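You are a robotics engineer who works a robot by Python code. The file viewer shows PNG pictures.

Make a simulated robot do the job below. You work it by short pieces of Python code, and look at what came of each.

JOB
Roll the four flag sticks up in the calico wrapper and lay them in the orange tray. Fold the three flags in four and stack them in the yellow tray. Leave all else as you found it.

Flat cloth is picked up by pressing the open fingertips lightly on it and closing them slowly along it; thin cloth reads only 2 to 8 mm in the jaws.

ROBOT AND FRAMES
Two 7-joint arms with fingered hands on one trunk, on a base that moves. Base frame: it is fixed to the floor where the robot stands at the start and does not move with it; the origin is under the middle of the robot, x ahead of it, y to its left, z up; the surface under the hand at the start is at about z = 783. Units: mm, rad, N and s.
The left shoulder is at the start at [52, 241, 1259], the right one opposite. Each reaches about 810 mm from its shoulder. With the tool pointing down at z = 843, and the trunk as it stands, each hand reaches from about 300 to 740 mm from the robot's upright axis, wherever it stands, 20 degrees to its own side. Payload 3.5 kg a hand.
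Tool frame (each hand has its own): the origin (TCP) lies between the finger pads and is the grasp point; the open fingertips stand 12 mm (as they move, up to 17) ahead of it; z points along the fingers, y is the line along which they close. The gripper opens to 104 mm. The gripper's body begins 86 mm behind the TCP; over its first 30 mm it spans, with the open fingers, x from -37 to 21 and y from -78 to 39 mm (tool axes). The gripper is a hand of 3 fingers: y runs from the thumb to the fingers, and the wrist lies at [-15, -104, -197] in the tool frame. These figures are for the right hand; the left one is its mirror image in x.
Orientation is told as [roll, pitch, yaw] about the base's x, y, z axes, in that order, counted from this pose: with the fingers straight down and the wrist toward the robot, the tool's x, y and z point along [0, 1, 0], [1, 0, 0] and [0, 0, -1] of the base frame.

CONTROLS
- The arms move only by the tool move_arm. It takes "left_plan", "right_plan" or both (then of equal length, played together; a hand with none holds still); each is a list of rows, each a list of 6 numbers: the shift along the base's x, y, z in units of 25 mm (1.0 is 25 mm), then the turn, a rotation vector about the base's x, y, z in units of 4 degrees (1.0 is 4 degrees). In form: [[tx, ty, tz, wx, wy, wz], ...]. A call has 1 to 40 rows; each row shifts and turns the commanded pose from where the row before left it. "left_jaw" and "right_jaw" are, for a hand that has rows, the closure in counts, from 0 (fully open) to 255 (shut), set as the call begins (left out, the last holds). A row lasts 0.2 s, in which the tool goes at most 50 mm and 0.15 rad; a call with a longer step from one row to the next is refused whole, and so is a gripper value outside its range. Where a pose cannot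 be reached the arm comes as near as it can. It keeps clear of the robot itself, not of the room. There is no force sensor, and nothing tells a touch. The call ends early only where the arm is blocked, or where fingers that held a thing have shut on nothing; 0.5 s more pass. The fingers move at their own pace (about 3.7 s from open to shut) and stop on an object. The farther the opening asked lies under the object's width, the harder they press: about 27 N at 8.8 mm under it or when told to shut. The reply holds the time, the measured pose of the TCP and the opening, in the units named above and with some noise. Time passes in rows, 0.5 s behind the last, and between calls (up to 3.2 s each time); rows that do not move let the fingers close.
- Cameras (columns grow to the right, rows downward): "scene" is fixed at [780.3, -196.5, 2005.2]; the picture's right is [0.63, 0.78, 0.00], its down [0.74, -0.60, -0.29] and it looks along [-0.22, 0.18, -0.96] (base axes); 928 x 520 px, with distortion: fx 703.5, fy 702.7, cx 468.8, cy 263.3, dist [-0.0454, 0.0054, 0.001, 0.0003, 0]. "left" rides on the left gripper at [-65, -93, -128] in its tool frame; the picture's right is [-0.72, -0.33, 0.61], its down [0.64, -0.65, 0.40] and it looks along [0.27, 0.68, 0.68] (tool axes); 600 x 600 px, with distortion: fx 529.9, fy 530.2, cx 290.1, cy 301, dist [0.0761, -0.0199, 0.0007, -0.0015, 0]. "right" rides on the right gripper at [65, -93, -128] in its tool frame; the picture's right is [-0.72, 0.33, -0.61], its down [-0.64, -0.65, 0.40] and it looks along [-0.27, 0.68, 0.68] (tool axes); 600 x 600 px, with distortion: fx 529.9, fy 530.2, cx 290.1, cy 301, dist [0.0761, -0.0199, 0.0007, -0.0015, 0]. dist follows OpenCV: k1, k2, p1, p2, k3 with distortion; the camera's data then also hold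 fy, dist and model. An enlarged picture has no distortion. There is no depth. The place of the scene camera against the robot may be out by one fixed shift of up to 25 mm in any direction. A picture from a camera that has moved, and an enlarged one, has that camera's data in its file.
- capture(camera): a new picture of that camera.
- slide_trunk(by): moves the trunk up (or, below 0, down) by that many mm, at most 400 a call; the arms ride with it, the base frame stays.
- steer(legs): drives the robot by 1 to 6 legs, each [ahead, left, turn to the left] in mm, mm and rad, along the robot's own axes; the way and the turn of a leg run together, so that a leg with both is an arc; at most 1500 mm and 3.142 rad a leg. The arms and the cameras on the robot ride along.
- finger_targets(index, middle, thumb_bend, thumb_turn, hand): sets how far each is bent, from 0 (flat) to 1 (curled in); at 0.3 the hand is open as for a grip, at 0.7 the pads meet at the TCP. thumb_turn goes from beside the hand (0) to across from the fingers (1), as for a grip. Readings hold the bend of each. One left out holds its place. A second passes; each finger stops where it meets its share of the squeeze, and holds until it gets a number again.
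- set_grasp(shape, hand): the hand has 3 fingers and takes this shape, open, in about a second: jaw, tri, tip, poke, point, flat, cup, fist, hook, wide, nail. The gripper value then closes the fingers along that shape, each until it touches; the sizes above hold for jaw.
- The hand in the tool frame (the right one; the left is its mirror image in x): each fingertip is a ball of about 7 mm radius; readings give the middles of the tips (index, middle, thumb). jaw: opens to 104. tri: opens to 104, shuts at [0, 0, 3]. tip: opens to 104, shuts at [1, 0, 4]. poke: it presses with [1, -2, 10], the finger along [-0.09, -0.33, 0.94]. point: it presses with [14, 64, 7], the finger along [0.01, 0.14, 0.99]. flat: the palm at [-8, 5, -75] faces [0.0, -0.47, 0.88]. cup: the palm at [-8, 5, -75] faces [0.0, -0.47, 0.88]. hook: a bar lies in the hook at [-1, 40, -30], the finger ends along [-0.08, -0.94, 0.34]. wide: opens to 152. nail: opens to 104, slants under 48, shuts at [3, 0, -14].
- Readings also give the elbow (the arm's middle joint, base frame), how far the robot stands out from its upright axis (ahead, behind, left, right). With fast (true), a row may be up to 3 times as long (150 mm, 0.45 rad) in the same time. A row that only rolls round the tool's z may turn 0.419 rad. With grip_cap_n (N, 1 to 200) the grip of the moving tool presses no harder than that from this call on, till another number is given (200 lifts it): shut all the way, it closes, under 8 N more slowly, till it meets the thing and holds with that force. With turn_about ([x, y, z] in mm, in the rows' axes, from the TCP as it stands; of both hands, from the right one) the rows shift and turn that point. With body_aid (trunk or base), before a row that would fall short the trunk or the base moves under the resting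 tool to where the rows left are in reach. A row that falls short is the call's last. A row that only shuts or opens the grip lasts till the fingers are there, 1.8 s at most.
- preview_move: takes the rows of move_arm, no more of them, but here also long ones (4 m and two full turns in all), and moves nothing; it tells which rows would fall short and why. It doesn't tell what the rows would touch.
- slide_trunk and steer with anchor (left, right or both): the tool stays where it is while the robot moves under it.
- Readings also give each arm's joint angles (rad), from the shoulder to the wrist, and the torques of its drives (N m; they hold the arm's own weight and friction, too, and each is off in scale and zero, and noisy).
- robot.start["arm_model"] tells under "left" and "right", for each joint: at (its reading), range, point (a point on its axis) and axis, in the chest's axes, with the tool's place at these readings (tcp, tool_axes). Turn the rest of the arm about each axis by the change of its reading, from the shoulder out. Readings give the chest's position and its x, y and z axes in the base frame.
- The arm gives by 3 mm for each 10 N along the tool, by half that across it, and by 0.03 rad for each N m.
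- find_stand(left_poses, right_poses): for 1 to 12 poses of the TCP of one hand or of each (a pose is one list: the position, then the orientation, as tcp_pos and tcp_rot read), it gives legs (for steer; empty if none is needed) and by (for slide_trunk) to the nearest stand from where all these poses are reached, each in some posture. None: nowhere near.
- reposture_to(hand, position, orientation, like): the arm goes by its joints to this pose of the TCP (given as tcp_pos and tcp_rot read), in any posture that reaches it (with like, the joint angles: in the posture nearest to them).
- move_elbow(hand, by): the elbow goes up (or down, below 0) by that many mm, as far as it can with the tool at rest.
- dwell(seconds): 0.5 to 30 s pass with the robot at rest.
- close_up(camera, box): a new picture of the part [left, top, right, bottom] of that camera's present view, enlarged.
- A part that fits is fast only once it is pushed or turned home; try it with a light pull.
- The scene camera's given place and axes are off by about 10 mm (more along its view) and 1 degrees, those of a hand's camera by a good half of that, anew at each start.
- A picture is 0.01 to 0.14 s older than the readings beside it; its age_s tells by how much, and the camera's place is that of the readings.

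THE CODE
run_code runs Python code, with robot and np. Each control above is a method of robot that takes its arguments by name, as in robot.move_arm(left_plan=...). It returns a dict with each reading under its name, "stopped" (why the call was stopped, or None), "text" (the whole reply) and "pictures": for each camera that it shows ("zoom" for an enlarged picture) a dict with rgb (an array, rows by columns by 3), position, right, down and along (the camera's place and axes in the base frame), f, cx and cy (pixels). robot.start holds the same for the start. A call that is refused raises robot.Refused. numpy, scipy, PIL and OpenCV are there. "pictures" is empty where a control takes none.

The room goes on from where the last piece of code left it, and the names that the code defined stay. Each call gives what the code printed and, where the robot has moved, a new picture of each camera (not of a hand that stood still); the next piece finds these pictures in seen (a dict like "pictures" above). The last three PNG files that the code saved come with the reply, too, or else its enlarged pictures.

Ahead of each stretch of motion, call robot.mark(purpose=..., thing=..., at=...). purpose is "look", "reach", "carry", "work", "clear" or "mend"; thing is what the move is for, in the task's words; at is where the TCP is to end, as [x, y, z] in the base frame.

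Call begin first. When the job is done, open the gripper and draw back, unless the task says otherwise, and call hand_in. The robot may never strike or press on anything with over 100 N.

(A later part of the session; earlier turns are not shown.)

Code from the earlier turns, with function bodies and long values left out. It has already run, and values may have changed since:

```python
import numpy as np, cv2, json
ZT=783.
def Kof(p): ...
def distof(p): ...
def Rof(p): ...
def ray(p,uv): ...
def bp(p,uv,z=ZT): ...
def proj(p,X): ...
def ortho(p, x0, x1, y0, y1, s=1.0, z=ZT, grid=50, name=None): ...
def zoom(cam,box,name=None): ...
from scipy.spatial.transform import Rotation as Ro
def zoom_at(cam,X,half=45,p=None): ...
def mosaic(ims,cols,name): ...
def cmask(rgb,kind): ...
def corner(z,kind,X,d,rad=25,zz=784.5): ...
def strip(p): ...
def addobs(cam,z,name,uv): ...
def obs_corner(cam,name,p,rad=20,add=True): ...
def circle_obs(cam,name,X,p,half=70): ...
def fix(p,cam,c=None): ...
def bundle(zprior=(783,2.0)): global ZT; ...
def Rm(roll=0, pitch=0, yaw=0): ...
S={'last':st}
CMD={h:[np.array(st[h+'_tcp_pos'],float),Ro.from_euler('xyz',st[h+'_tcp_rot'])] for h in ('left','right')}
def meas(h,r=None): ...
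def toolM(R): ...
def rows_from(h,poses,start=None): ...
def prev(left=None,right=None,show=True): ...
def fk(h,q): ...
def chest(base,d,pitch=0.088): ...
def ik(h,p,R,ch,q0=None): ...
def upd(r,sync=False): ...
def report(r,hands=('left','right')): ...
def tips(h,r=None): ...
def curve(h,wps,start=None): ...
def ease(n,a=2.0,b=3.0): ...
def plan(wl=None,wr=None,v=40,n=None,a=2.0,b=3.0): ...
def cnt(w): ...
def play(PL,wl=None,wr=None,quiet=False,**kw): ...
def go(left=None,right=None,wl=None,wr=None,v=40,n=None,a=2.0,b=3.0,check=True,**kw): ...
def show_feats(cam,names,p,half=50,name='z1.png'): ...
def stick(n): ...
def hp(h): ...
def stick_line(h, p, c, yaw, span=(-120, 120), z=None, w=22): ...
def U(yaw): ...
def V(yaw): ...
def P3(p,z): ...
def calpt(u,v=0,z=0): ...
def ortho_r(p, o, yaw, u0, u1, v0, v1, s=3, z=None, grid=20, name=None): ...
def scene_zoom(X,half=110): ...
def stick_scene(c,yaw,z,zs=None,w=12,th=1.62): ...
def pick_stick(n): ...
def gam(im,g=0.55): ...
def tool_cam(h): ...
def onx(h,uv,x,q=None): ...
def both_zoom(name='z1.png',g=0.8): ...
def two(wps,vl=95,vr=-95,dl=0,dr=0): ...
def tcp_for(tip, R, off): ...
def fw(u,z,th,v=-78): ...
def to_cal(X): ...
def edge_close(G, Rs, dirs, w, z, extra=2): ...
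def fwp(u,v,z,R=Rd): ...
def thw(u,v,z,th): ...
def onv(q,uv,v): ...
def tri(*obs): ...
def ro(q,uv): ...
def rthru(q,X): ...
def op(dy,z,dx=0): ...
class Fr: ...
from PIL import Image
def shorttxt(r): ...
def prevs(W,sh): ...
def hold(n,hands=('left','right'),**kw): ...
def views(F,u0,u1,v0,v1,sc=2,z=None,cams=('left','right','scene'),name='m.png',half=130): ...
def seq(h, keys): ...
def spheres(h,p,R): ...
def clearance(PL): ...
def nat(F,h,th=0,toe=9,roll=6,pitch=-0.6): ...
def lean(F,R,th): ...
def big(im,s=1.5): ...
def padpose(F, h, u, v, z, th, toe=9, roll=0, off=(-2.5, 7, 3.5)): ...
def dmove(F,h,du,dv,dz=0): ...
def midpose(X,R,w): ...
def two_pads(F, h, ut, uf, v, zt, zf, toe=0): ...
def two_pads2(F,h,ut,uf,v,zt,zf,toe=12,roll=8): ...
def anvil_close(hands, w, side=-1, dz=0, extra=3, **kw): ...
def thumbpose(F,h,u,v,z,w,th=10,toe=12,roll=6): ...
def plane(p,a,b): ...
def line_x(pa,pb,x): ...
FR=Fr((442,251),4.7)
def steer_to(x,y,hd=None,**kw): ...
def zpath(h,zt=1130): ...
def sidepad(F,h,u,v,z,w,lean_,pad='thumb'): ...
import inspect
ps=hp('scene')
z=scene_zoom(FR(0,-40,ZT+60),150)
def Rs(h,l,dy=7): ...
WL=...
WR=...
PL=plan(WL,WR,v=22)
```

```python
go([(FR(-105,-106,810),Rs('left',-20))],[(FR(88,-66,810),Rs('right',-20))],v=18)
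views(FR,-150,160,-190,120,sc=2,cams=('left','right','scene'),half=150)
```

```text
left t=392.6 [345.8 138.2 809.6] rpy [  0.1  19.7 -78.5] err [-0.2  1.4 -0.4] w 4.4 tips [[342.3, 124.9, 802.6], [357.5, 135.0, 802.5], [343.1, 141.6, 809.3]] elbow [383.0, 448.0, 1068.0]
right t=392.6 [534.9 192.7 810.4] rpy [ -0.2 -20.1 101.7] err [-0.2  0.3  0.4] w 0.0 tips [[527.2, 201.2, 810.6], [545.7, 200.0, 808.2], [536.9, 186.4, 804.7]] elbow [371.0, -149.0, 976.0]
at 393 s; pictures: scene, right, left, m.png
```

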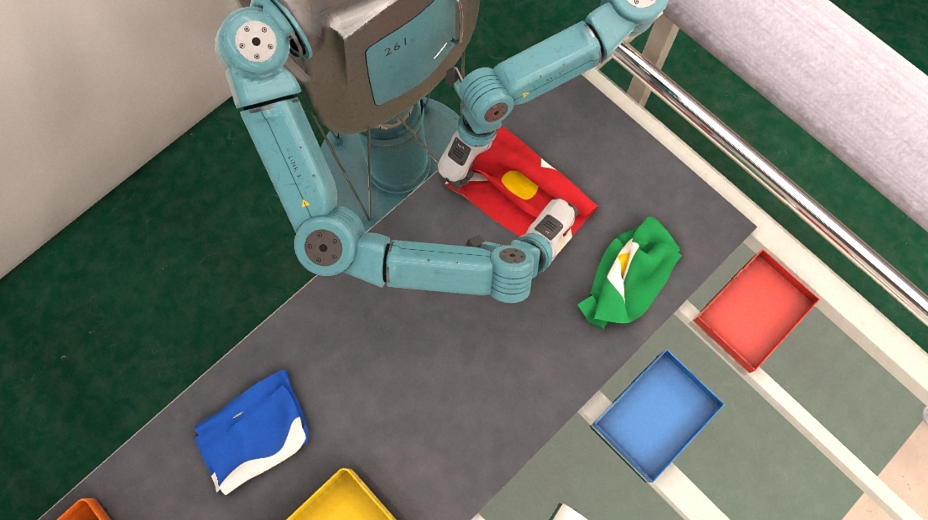

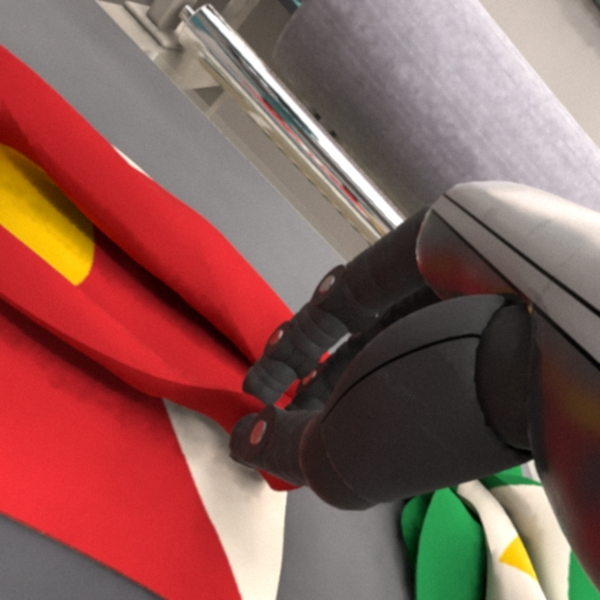

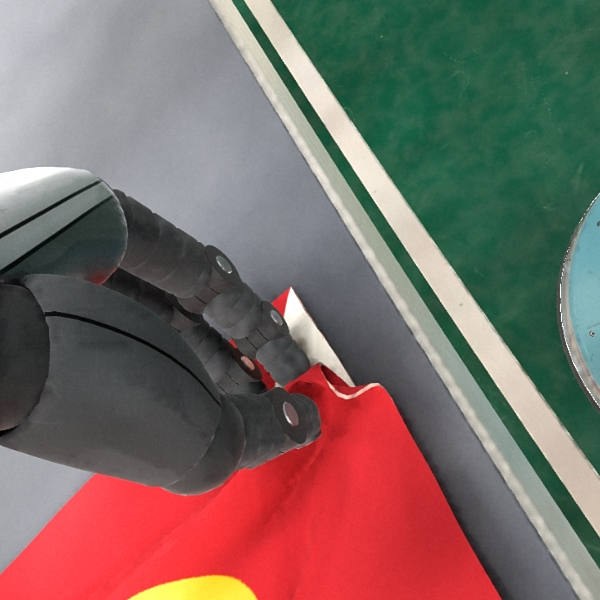

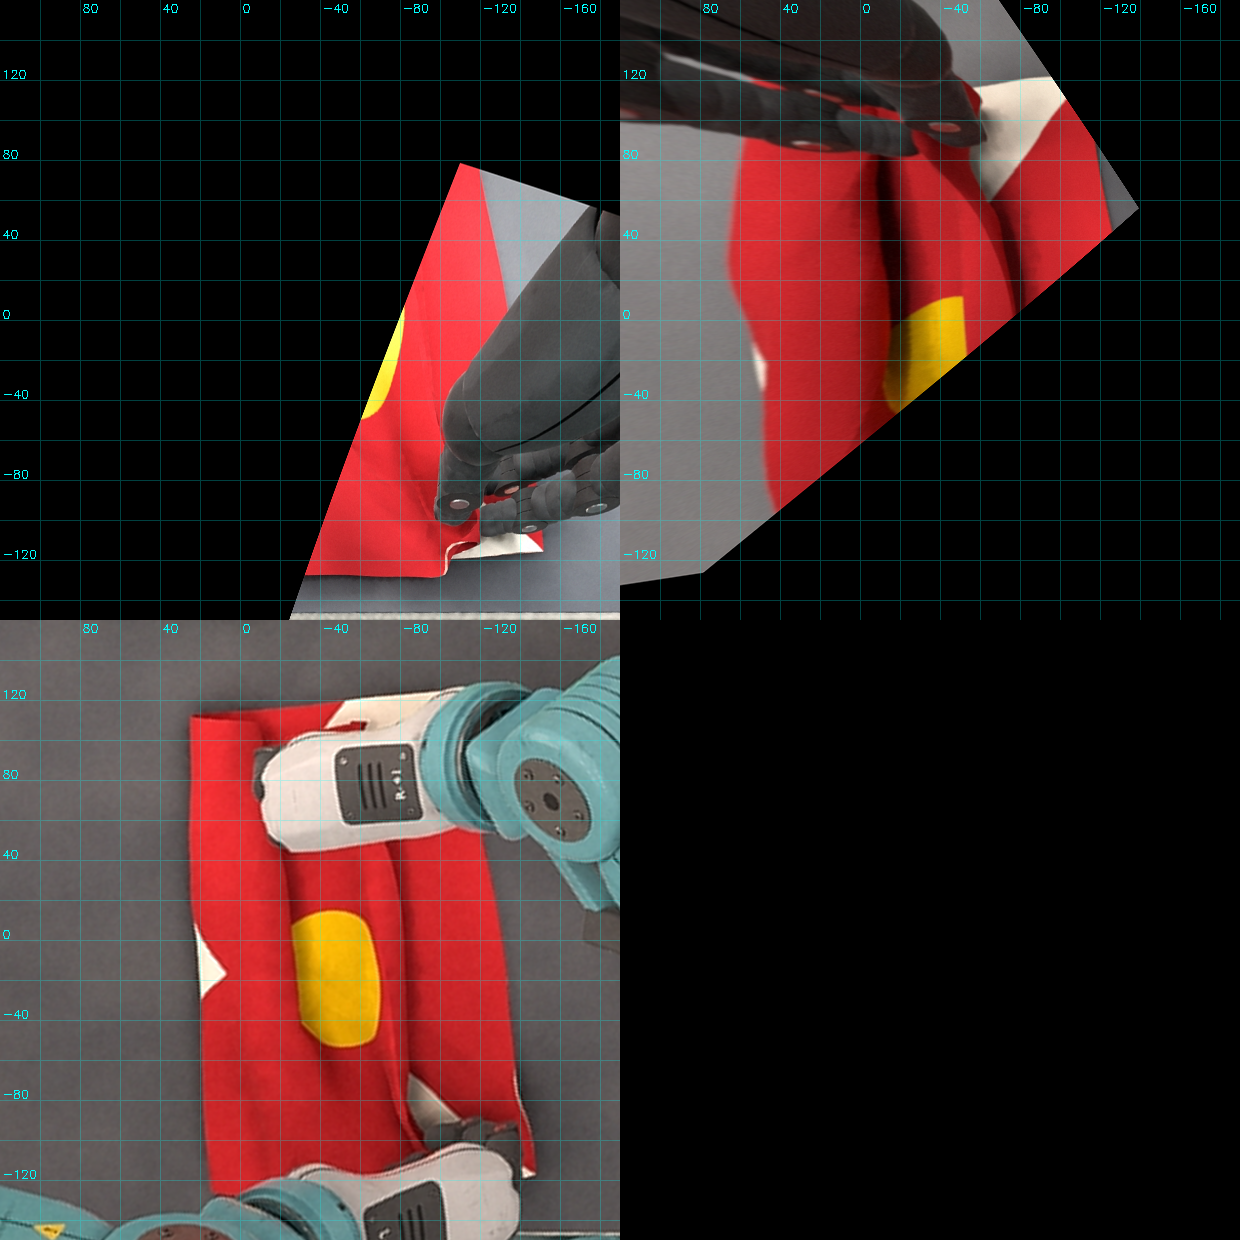

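```python
def tp(WL,WR,v=25):
    PL=plan(WL,WR,v=v); n=len(PL['left'])
    return PL,n,shorttxt(prev(PL['left'][:40],PL['right'][:40],show=False)),min(clearance(PL))
for vr,lr in ((135,-25),(135,-35),(115,-25),(115,-35),(100,-25)):
    WL=[(FR(-101,-55,895),Rs('left',-15)),(FR(-100,45,922),Rs('left',-8)),(FR(-104,vr-35,878),Rs('left',-8))]
    WR=[(FR(95,-30,915),Rs('right',-20)),(FR(98,62,950),Rs('right',-20)),(FR(93,vr,880),Rs('right',lr))]
    print(vr,lr,tp(WL,WR)[1:])
```

```text
135 -25 (16, 'OK', 91)
135 -35 (16, 'OK', 91)
115 -25 (15, 'OK', 91)
115 -35 (15, 'OK', 91)
100 -25 (15, 'OK', 91)
at 393 s; pictures: scene
```

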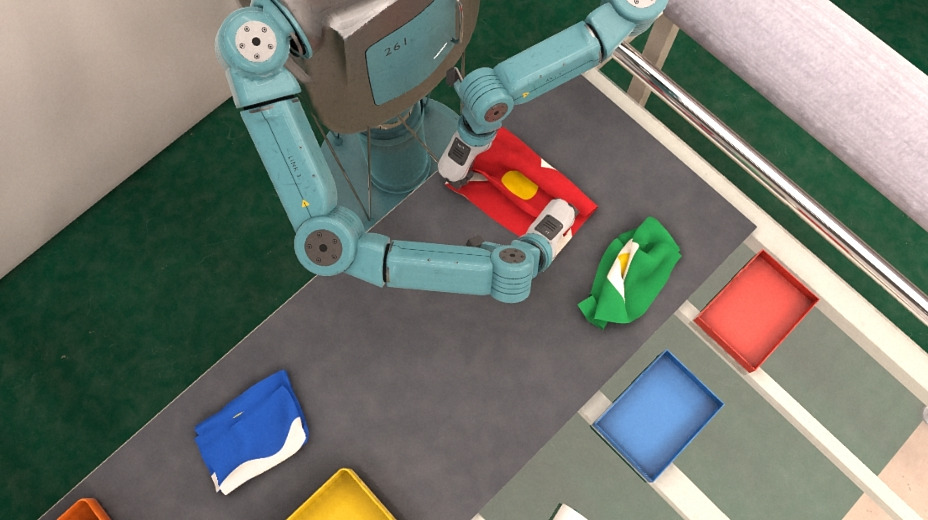

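```python
robot.mark(purpose='mend',thing='red flag',at=[float(x) for x in FR(-106,104,878)])
WL=[(FR(-103,-55,893),Rs('left',-18)),(FR(-103,40,922),Rs('left',-15)),(FR(-106,104,878),Rs('left',-15))]
WR=[(FR(92,-25,915),Rs('right',-20)),(FR(95,62,948),Rs('right',-22)),(FR(91,140,880),Rs('right',-25))]
go(WL,WR,v=26)
views(FR,-150,160,-170,170,sc=1.8,cams=('left','right','scene'),half=150)
```

```text
left t=396.1 [326.9 346.9 877.4] rpy [  0.1  14.9 -78.5] err [-0.9  0.9 -0.6] w 4.4 tips [[323.5, 333.0, 871.5], [338.7, 343.2, 870.8], [324.2, 350.2, 876.7]] elbow [245.0, 665.0, 1113.0]
right t=396.1 [521.2 398.9 880.9] rpy [ 1.000e-01 -2.500e+01  1.018e+02] err [-0.   0.9  0.9] w 0.0 tips [[513.5, 407.3, 881.9], [531.9, 406.4, 879.1], [523.1, 393.1, 874.7]] elbow [398.0, 10.0, 1037.0]
at 396 s; pictures: scene, right, left, m.png
```

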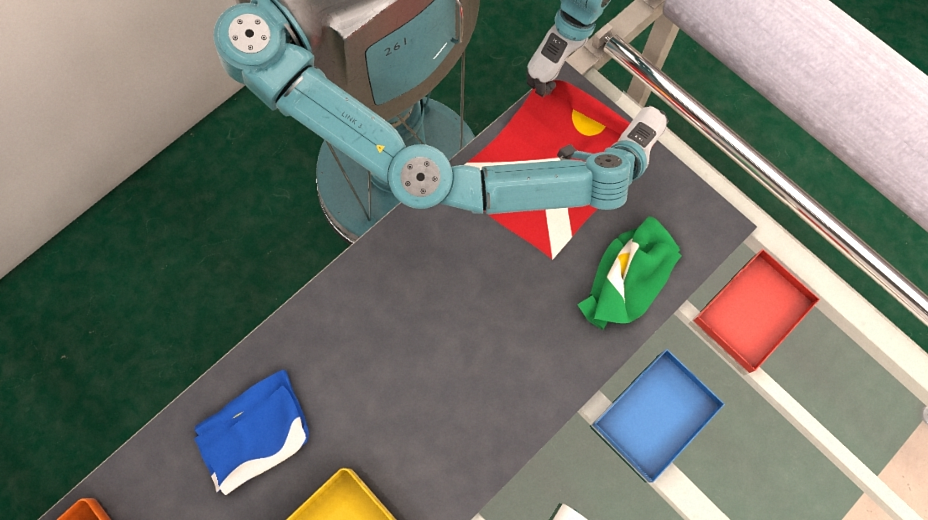

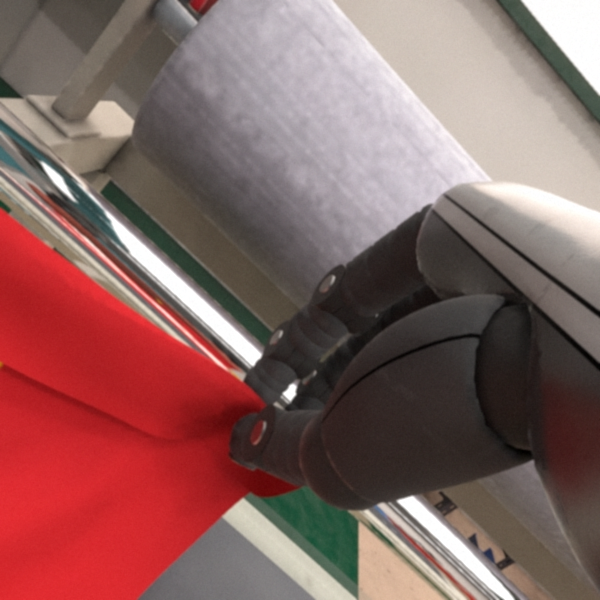

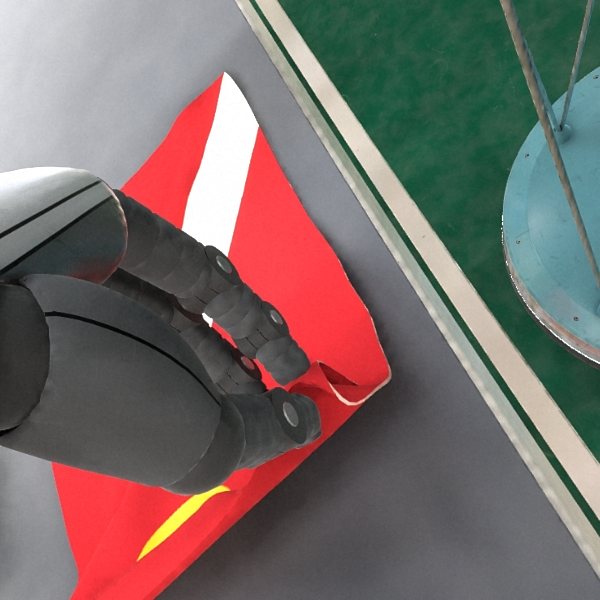

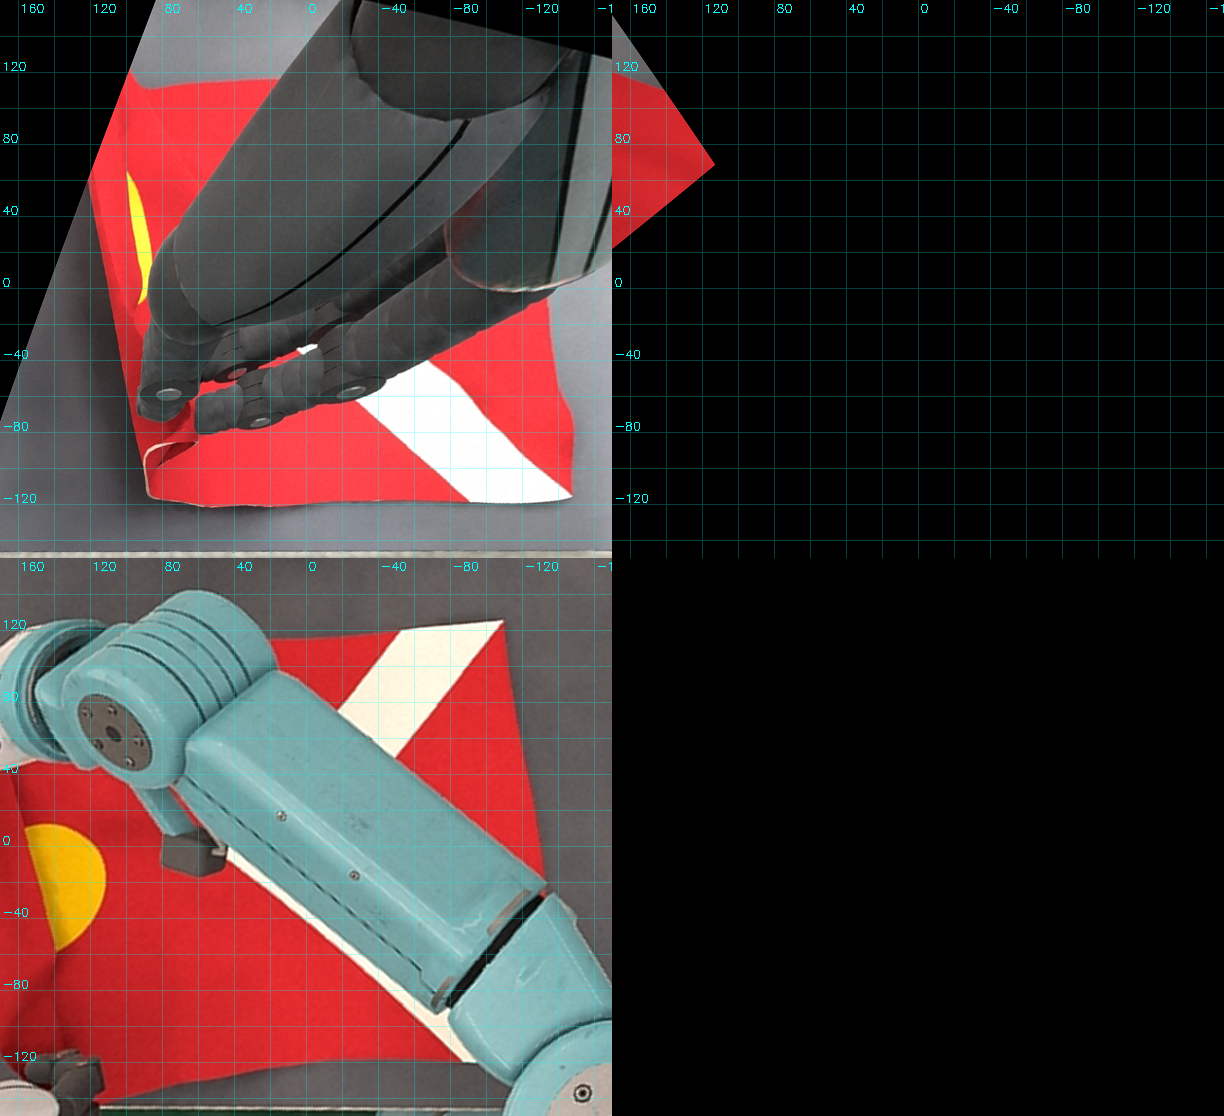

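```python
robot.mark(purpose='work',thing='red flag',at=[float(x) for x in FR(-105,-104,798)])
WL=[(FR(-104,50,ZT+110),Rs('left',-10)),(FR(-104,-18,ZT+102),Rs('left',0)),(FR(-105,-68,ZT+73),Rs('left',12)),(FR(-106,-94,ZT+46),Rs('left',20))]
WR=[(FR(92,88,ZT+110),Rs('right',-18)),(FR(91,20,ZT+102),Rs('right',-4)),(FR(90,-30,ZT+73),Rs('right',10)),(FR(89,-56,ZT+46),Rs('right',20))]
print(tp(WL+[(FR(-106,-104,797),Rs('left',20))],WR+[(FR(89,-66,797),Rs('right',20))])[1:])
go(WL,WR,v=22)
views(FR,-150,160,-190,120,sc=2,cams=('left','right','scene'),half=150)
```

```text
(15, 'OK', 95)
left t=399.7 [343.5 149.8 829. ] rpy [  0.3 -20.5 -78.5] err [-0.6  1.2 -0.4] w 4.4 tips [[340.3, 134.9, 831.6], [355.8, 143.4, 827.1], [341.0, 152.1, 826.3]] elbow [284.0, 592.0, 996.0]
right t=399.7 [535.3 203.6 829.5] rpy [1.000e-01 1.990e+01 1.016e+02] err [0.  1.1 0.1] w 0.0 tips [[528.1, 209.9, 823.3], [546.6, 208.3, 824.6], [537.7, 195.2, 829.3]] elbow [427.0, -64.0, 1113.0]
at 400 s; pictures: scene, right, left, m.png
```

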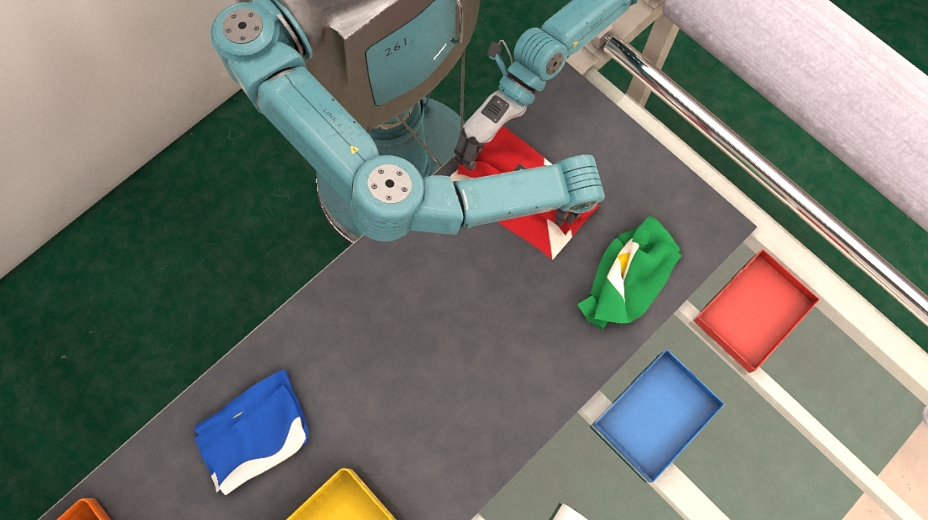

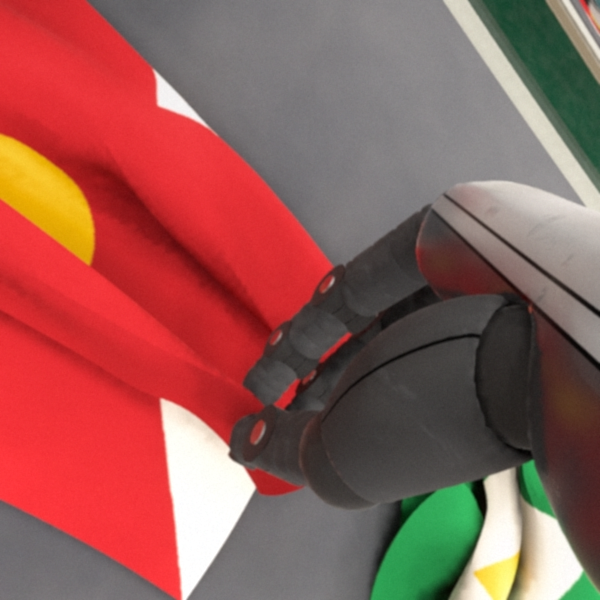

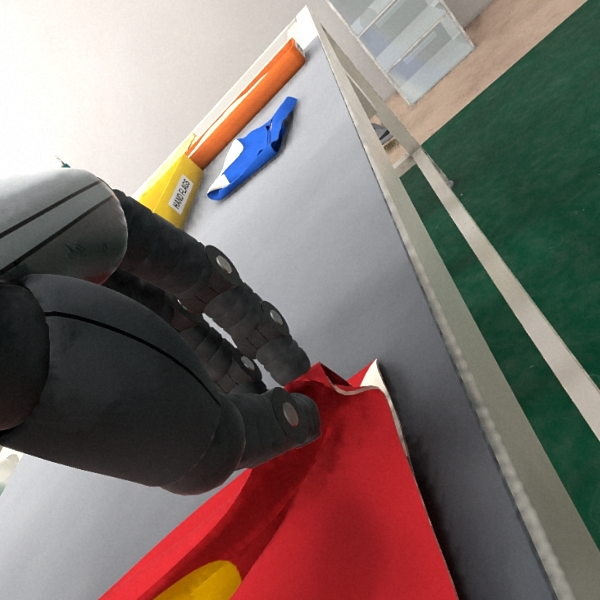

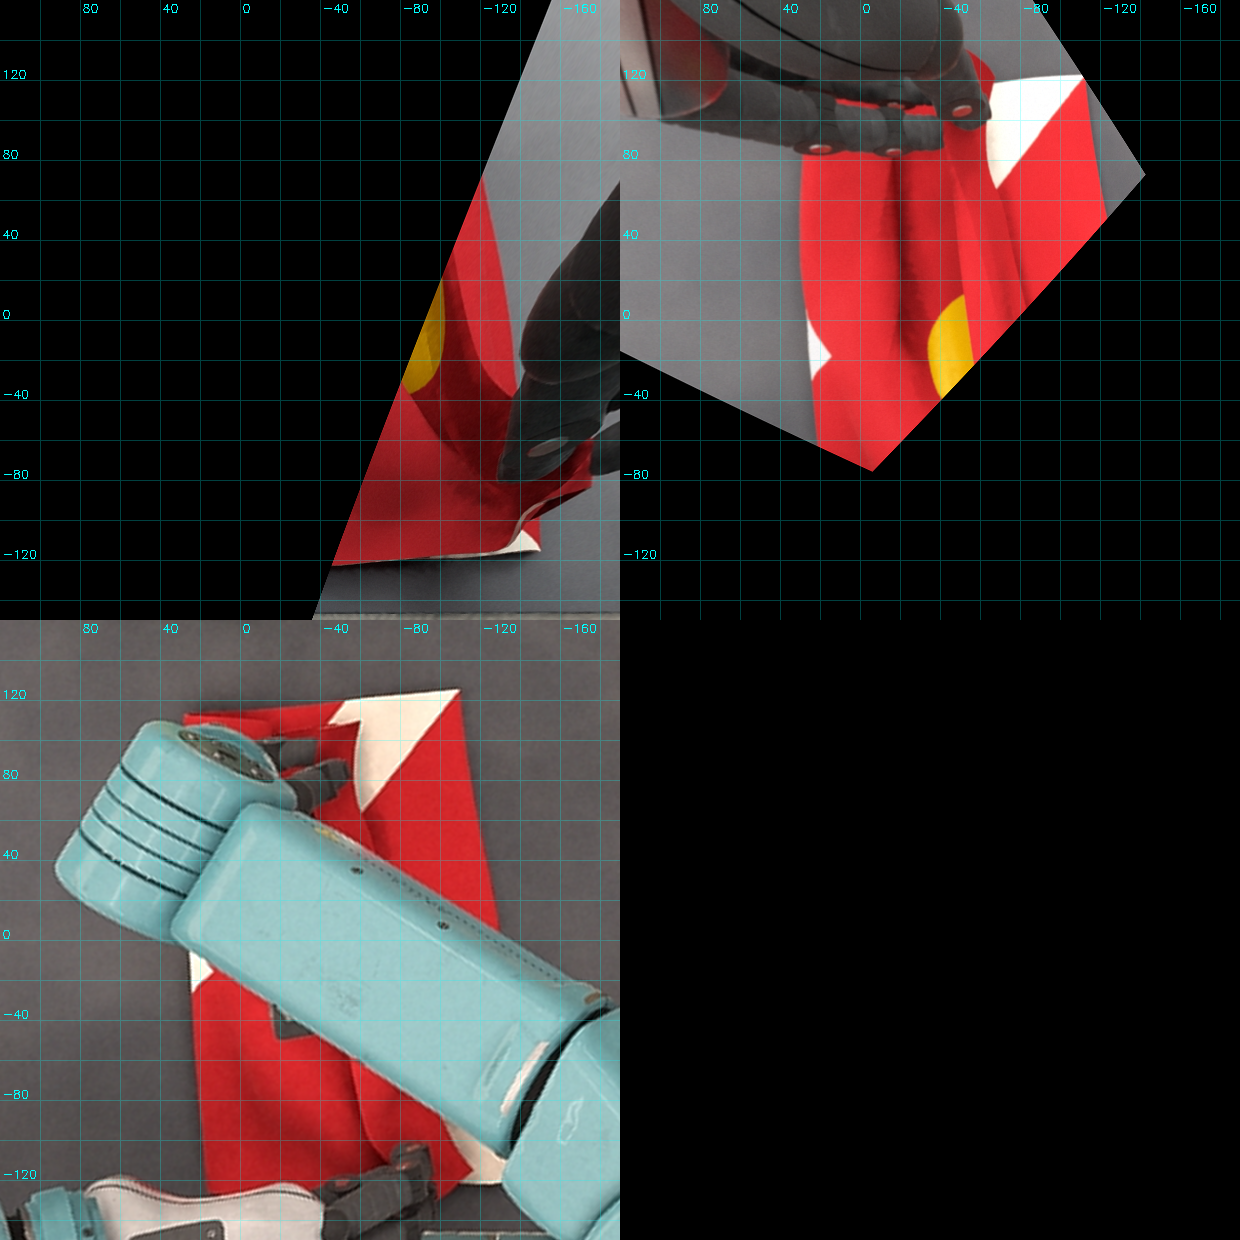

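```python
def anvil_open(hands,w0,w,dirv,R1=None,dz=0,extra=2,**kw):
    # open from w0 to w while the TCP moves by half the change along dirv (unit vector per hand)
    n=max(2,int(round(abs(w-w0)/28/0.2))); PL={}
    for h in hands:
        p,R=CMD[h]; Q=R if R1 is None else R1[h]; q=p+np.array(dirv[h])*abs(w-w0)/2+[0,0,dz]
        PL[h]=seq(h,[(n,q,Q),(extra,q,Q)])
    return play(PL,wl=w,wr=w,**kw)
go([(FR(-106,-102,ZT+30),Rs('left',20)),(FR(-106,-100,796.0),Rs('left',3))],[(FR(89,-64,ZT+30),Rs('right',20)),(FR(89,-62,796.0),Rs('right',3))],v=12)
views(FR,-150,160,-190,120,sc=2,cams=('left','right','scene'),half=150)
```

```text
left t=402.8 [344.4 143.1 797.3] rpy [  0.3  -3.4 -78.6] err [-0.2  0.4  1.3] w 4.4 tips [[341.2, 128.1, 795.7], [356.8, 138.5, 794.0], [341.8, 146.0, 795.5]] elbow [326.0, 539.0, 999.0]
right t=402.8 [535.8 197.4 796.8] rpy [1.000e-01 2.800e+00 1.016e+02] err [0.  0.9 0.8] w 0.0 tips [[528.1, 206.2, 792.8], [547.3, 203.0, 792.6], [538.1, 189.5, 794.1]] elbow [416.0, -117.0, 1062.0]
at 403 s; pictures: scene, right, left, m.png
```

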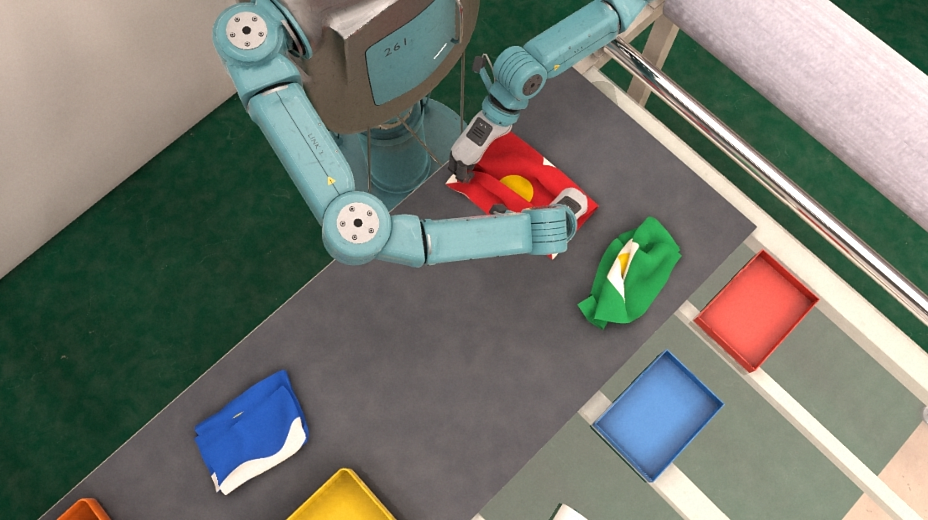

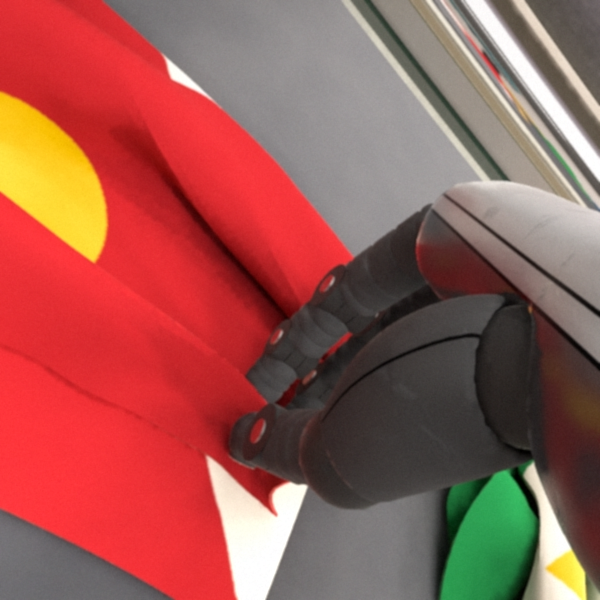

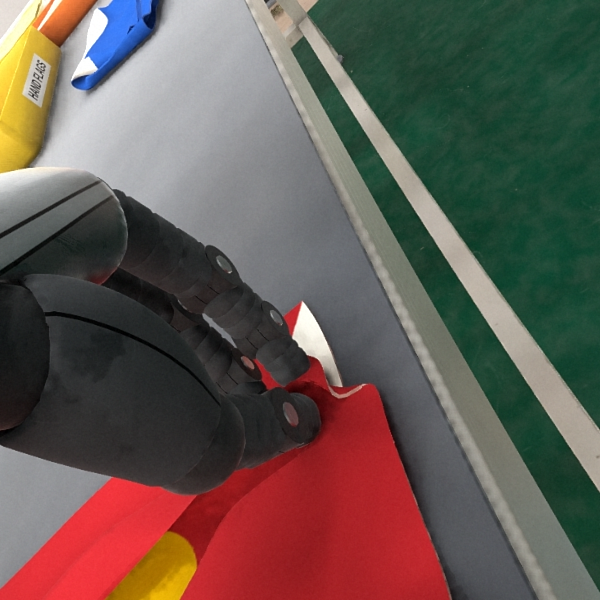

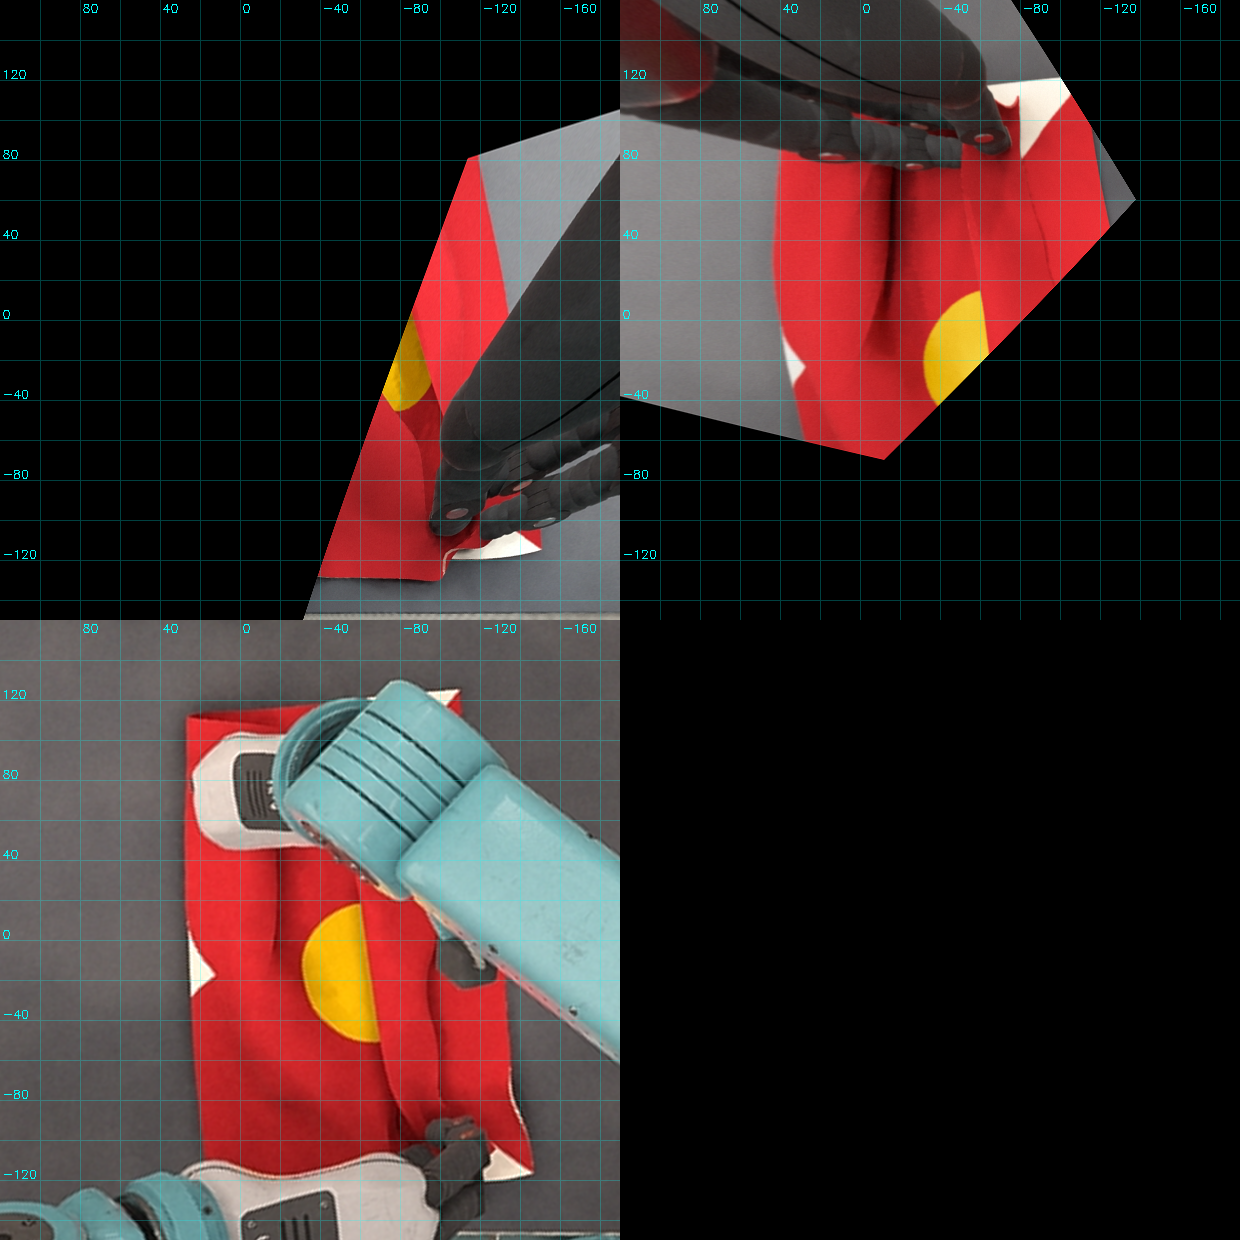

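```python
d=-V(FR.y+7)
anvil_open(('left','right'),2,46,{'left':d,'right':d},R1={'left':Rs('left',0),'right':Rs('right',0)},dz=-0.8)
views(FR,-150,160,-190,120,sc=2,cams=('left','right','scene'),half=150)
```

```text
left t=405.3 [348.4 121.5 796.1] rpy [ -0.3  -0.3 -78.6] err [-0.6  0.4  0.9] w 34.2 tips [[348.3, 96.3, 792.1], [364.8, 96.4, 792.0], [344.2, 141.1, 793.1]] elbow [340.0, 508.0, 1000.0]
right t=405.3 [540.2 175.8 796.1] rpy [ -0.2  -0.3 101.6] err [-0.   0.8  0.9] w 46.4 tips [[528.4, 203.7, 792.8], [545.9, 206.6, 791.8], [546.5, 144.2, 793.0]] elbow [409.0, -140.0, 1057.0]
at 405 s; pictures: scene, right, left, m.png
```

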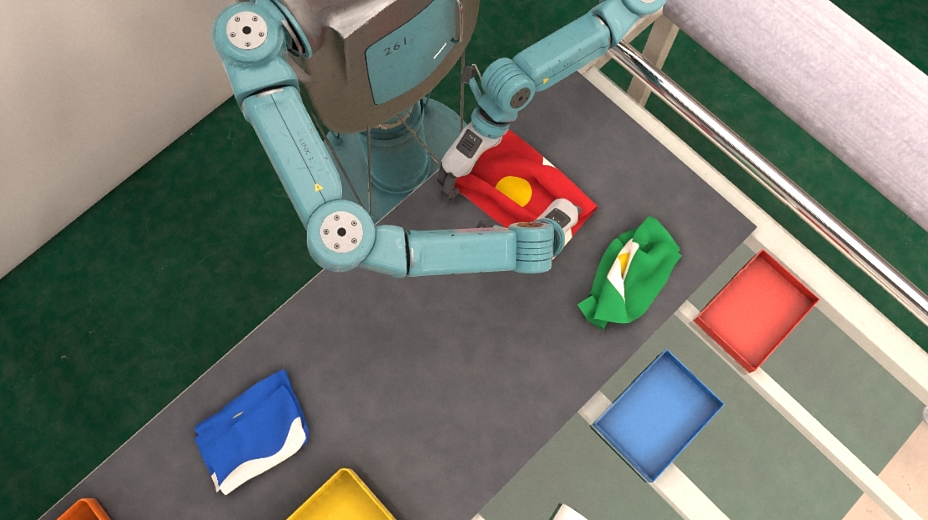

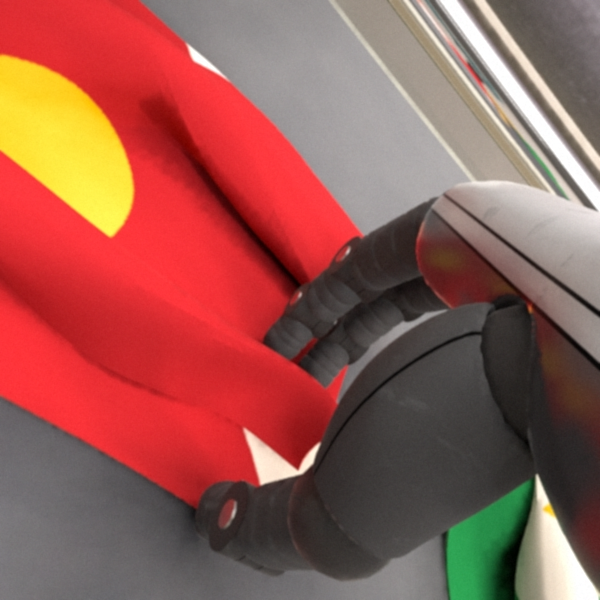

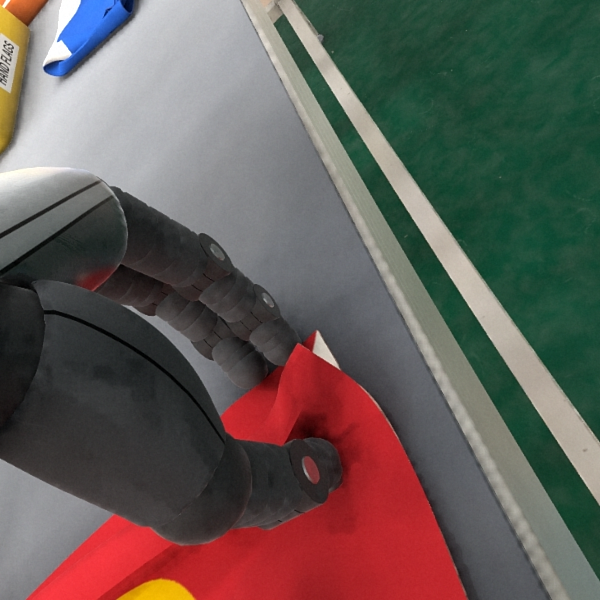

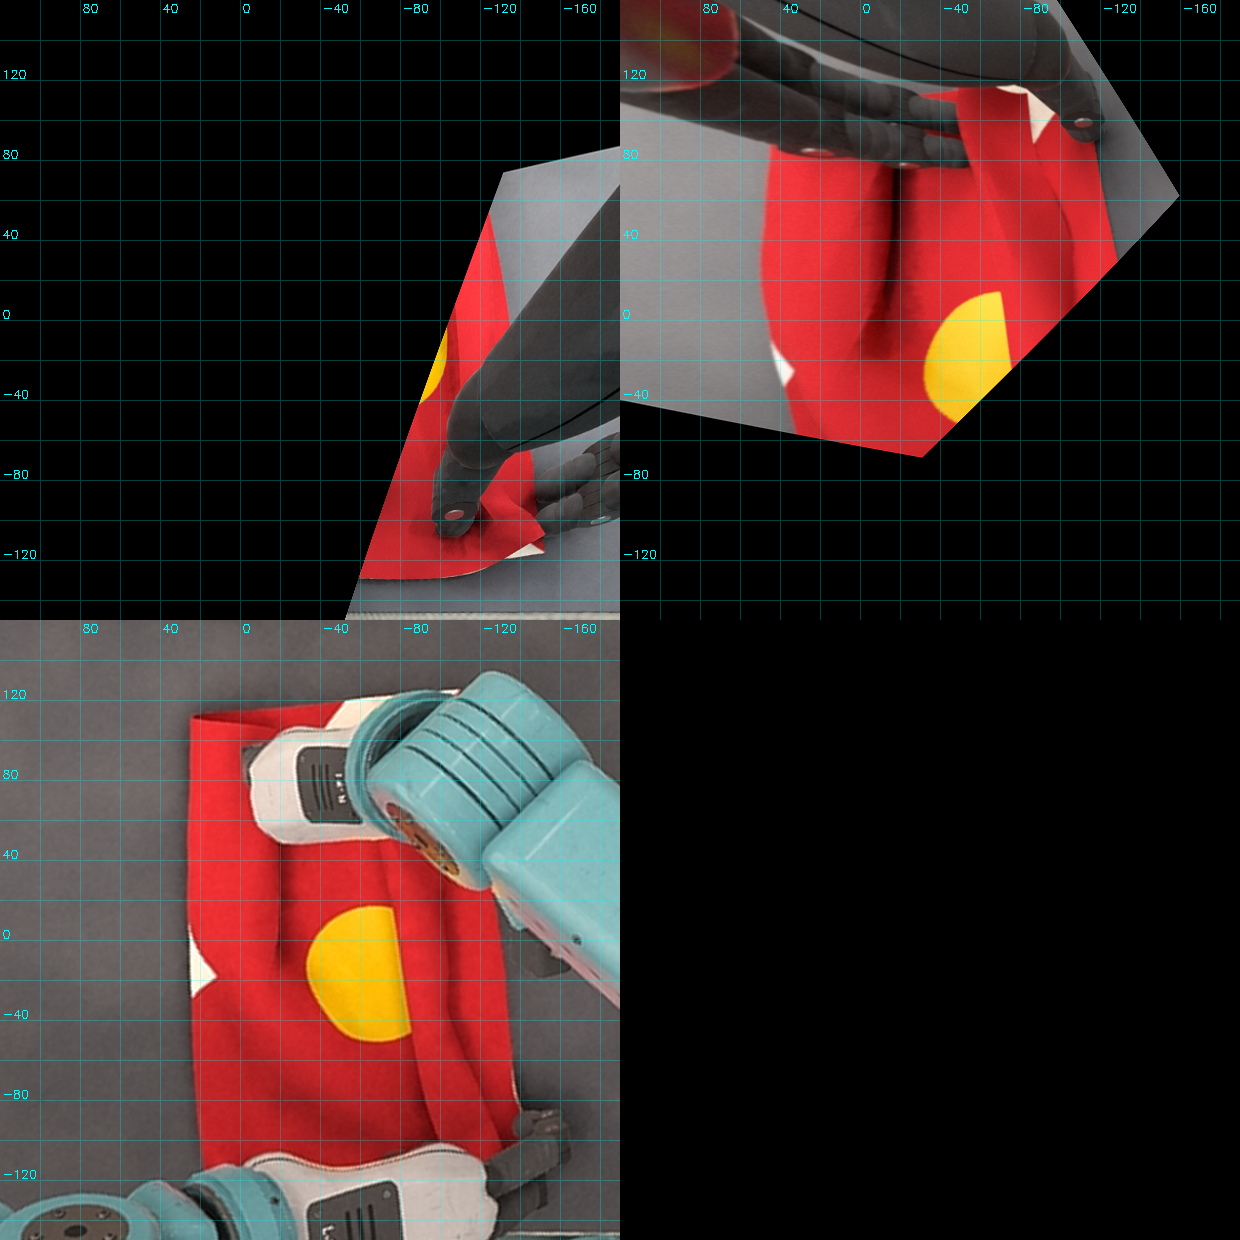

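```python
robot.mark(purpose='work',thing='red flag',at=[float(x) for x in FR(79,-44,794.2)])
play({'right':seq('right',[(2,FR(86,-76,ZT+36),Rs('right',0)),(3,FR(80,-55,ZT+42),Rs('right',-1.5)),(2,FR(80,-55,ZT+24),Rs('right',-1.5)),(2,FR(80,-55,794.4),Rs('right',-1.5))])},wr=24)
views(FR,-150,160,-190,120,sc=2,cams=('right','scene'),half=150)
```

```text
right t=407.7 [526.7 204.1 797.1] rpy [ 1.000e-01 -1.600e+00  1.016e+02] err [0.5 1.4 2.7] w 26.2 tips [[516.9, 221.7, 793.8], [534.0, 224.8, 794.3], [531.7, 185.2, 793.7]] elbow [412.0, -126.0, 1055.0]
at 408 s; pictures: scene, right, m.png
```

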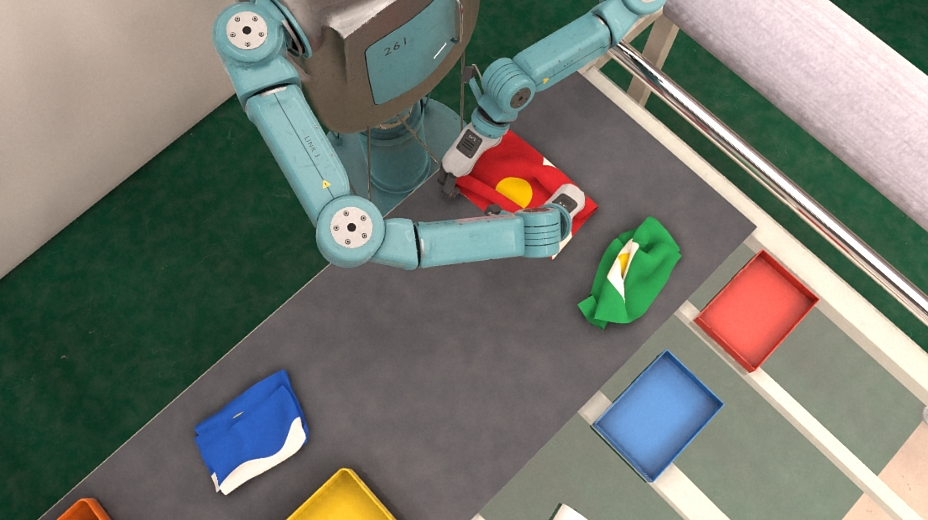

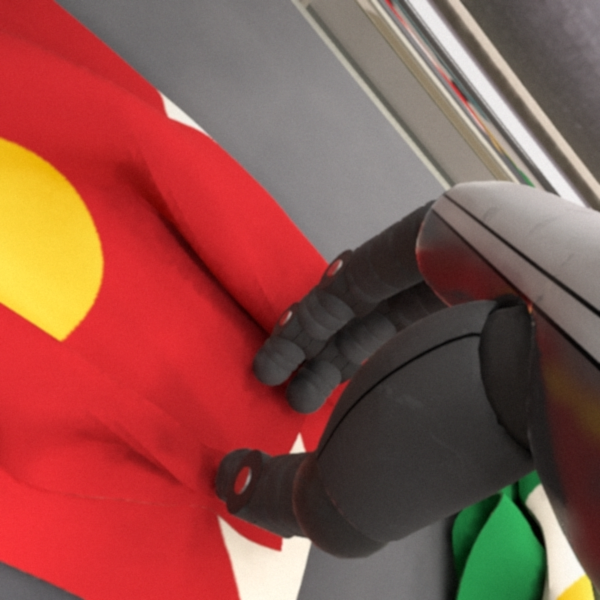

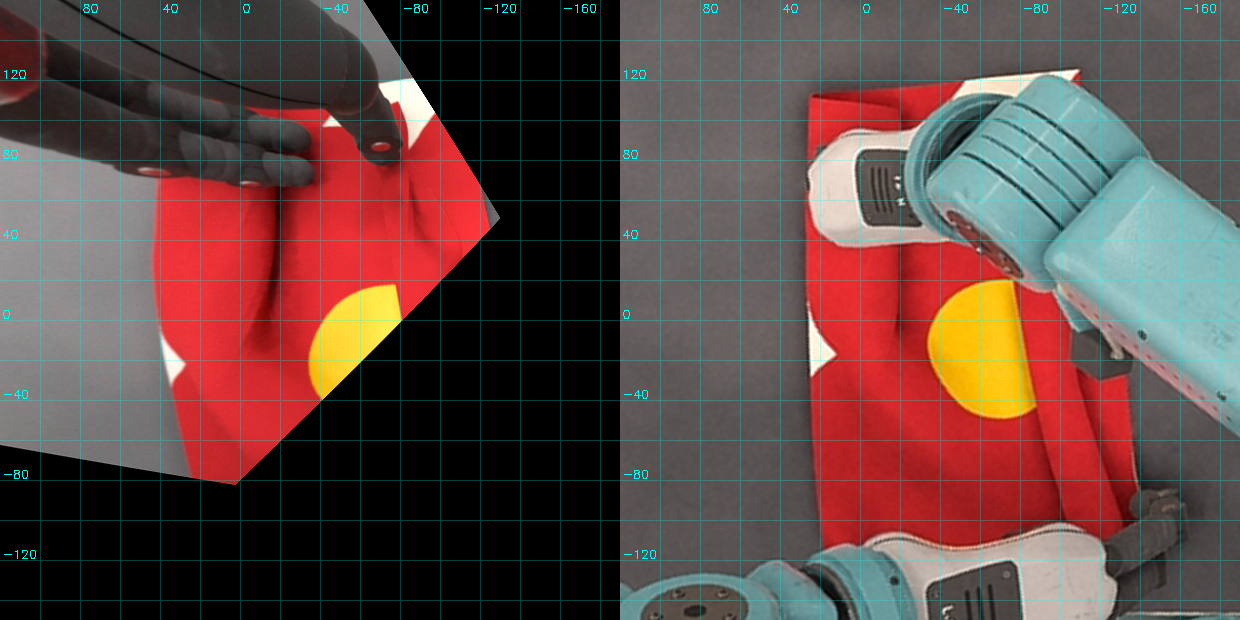

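```python
play({'right':seq('right',[(4,FR(80,-52,794.4),Rs('right',0)),(10,FR(78,-43,794.2),Rs('right',-0.2)),(2,FR(78,-43,794.2),Rs('right',-0.2))])},wr=104)
views(FR,-150,160,-190,120,sc=2,cams=('right','scene'),half=150)
```

```text
right t=411.1 [523.1 215.6 795. ] rpy [ -0.3  -0.4 101.7] err [-0.2  1.1  0.8] w 104.0 tips [[505.9, 272.2, 793.5], [521.6, 275.9, 792.6], [535.0, 156.8, 792.3]] elbow [414.0, -116.0, 1056.0]
at 411 s; pictures: scene, right, m.png
```

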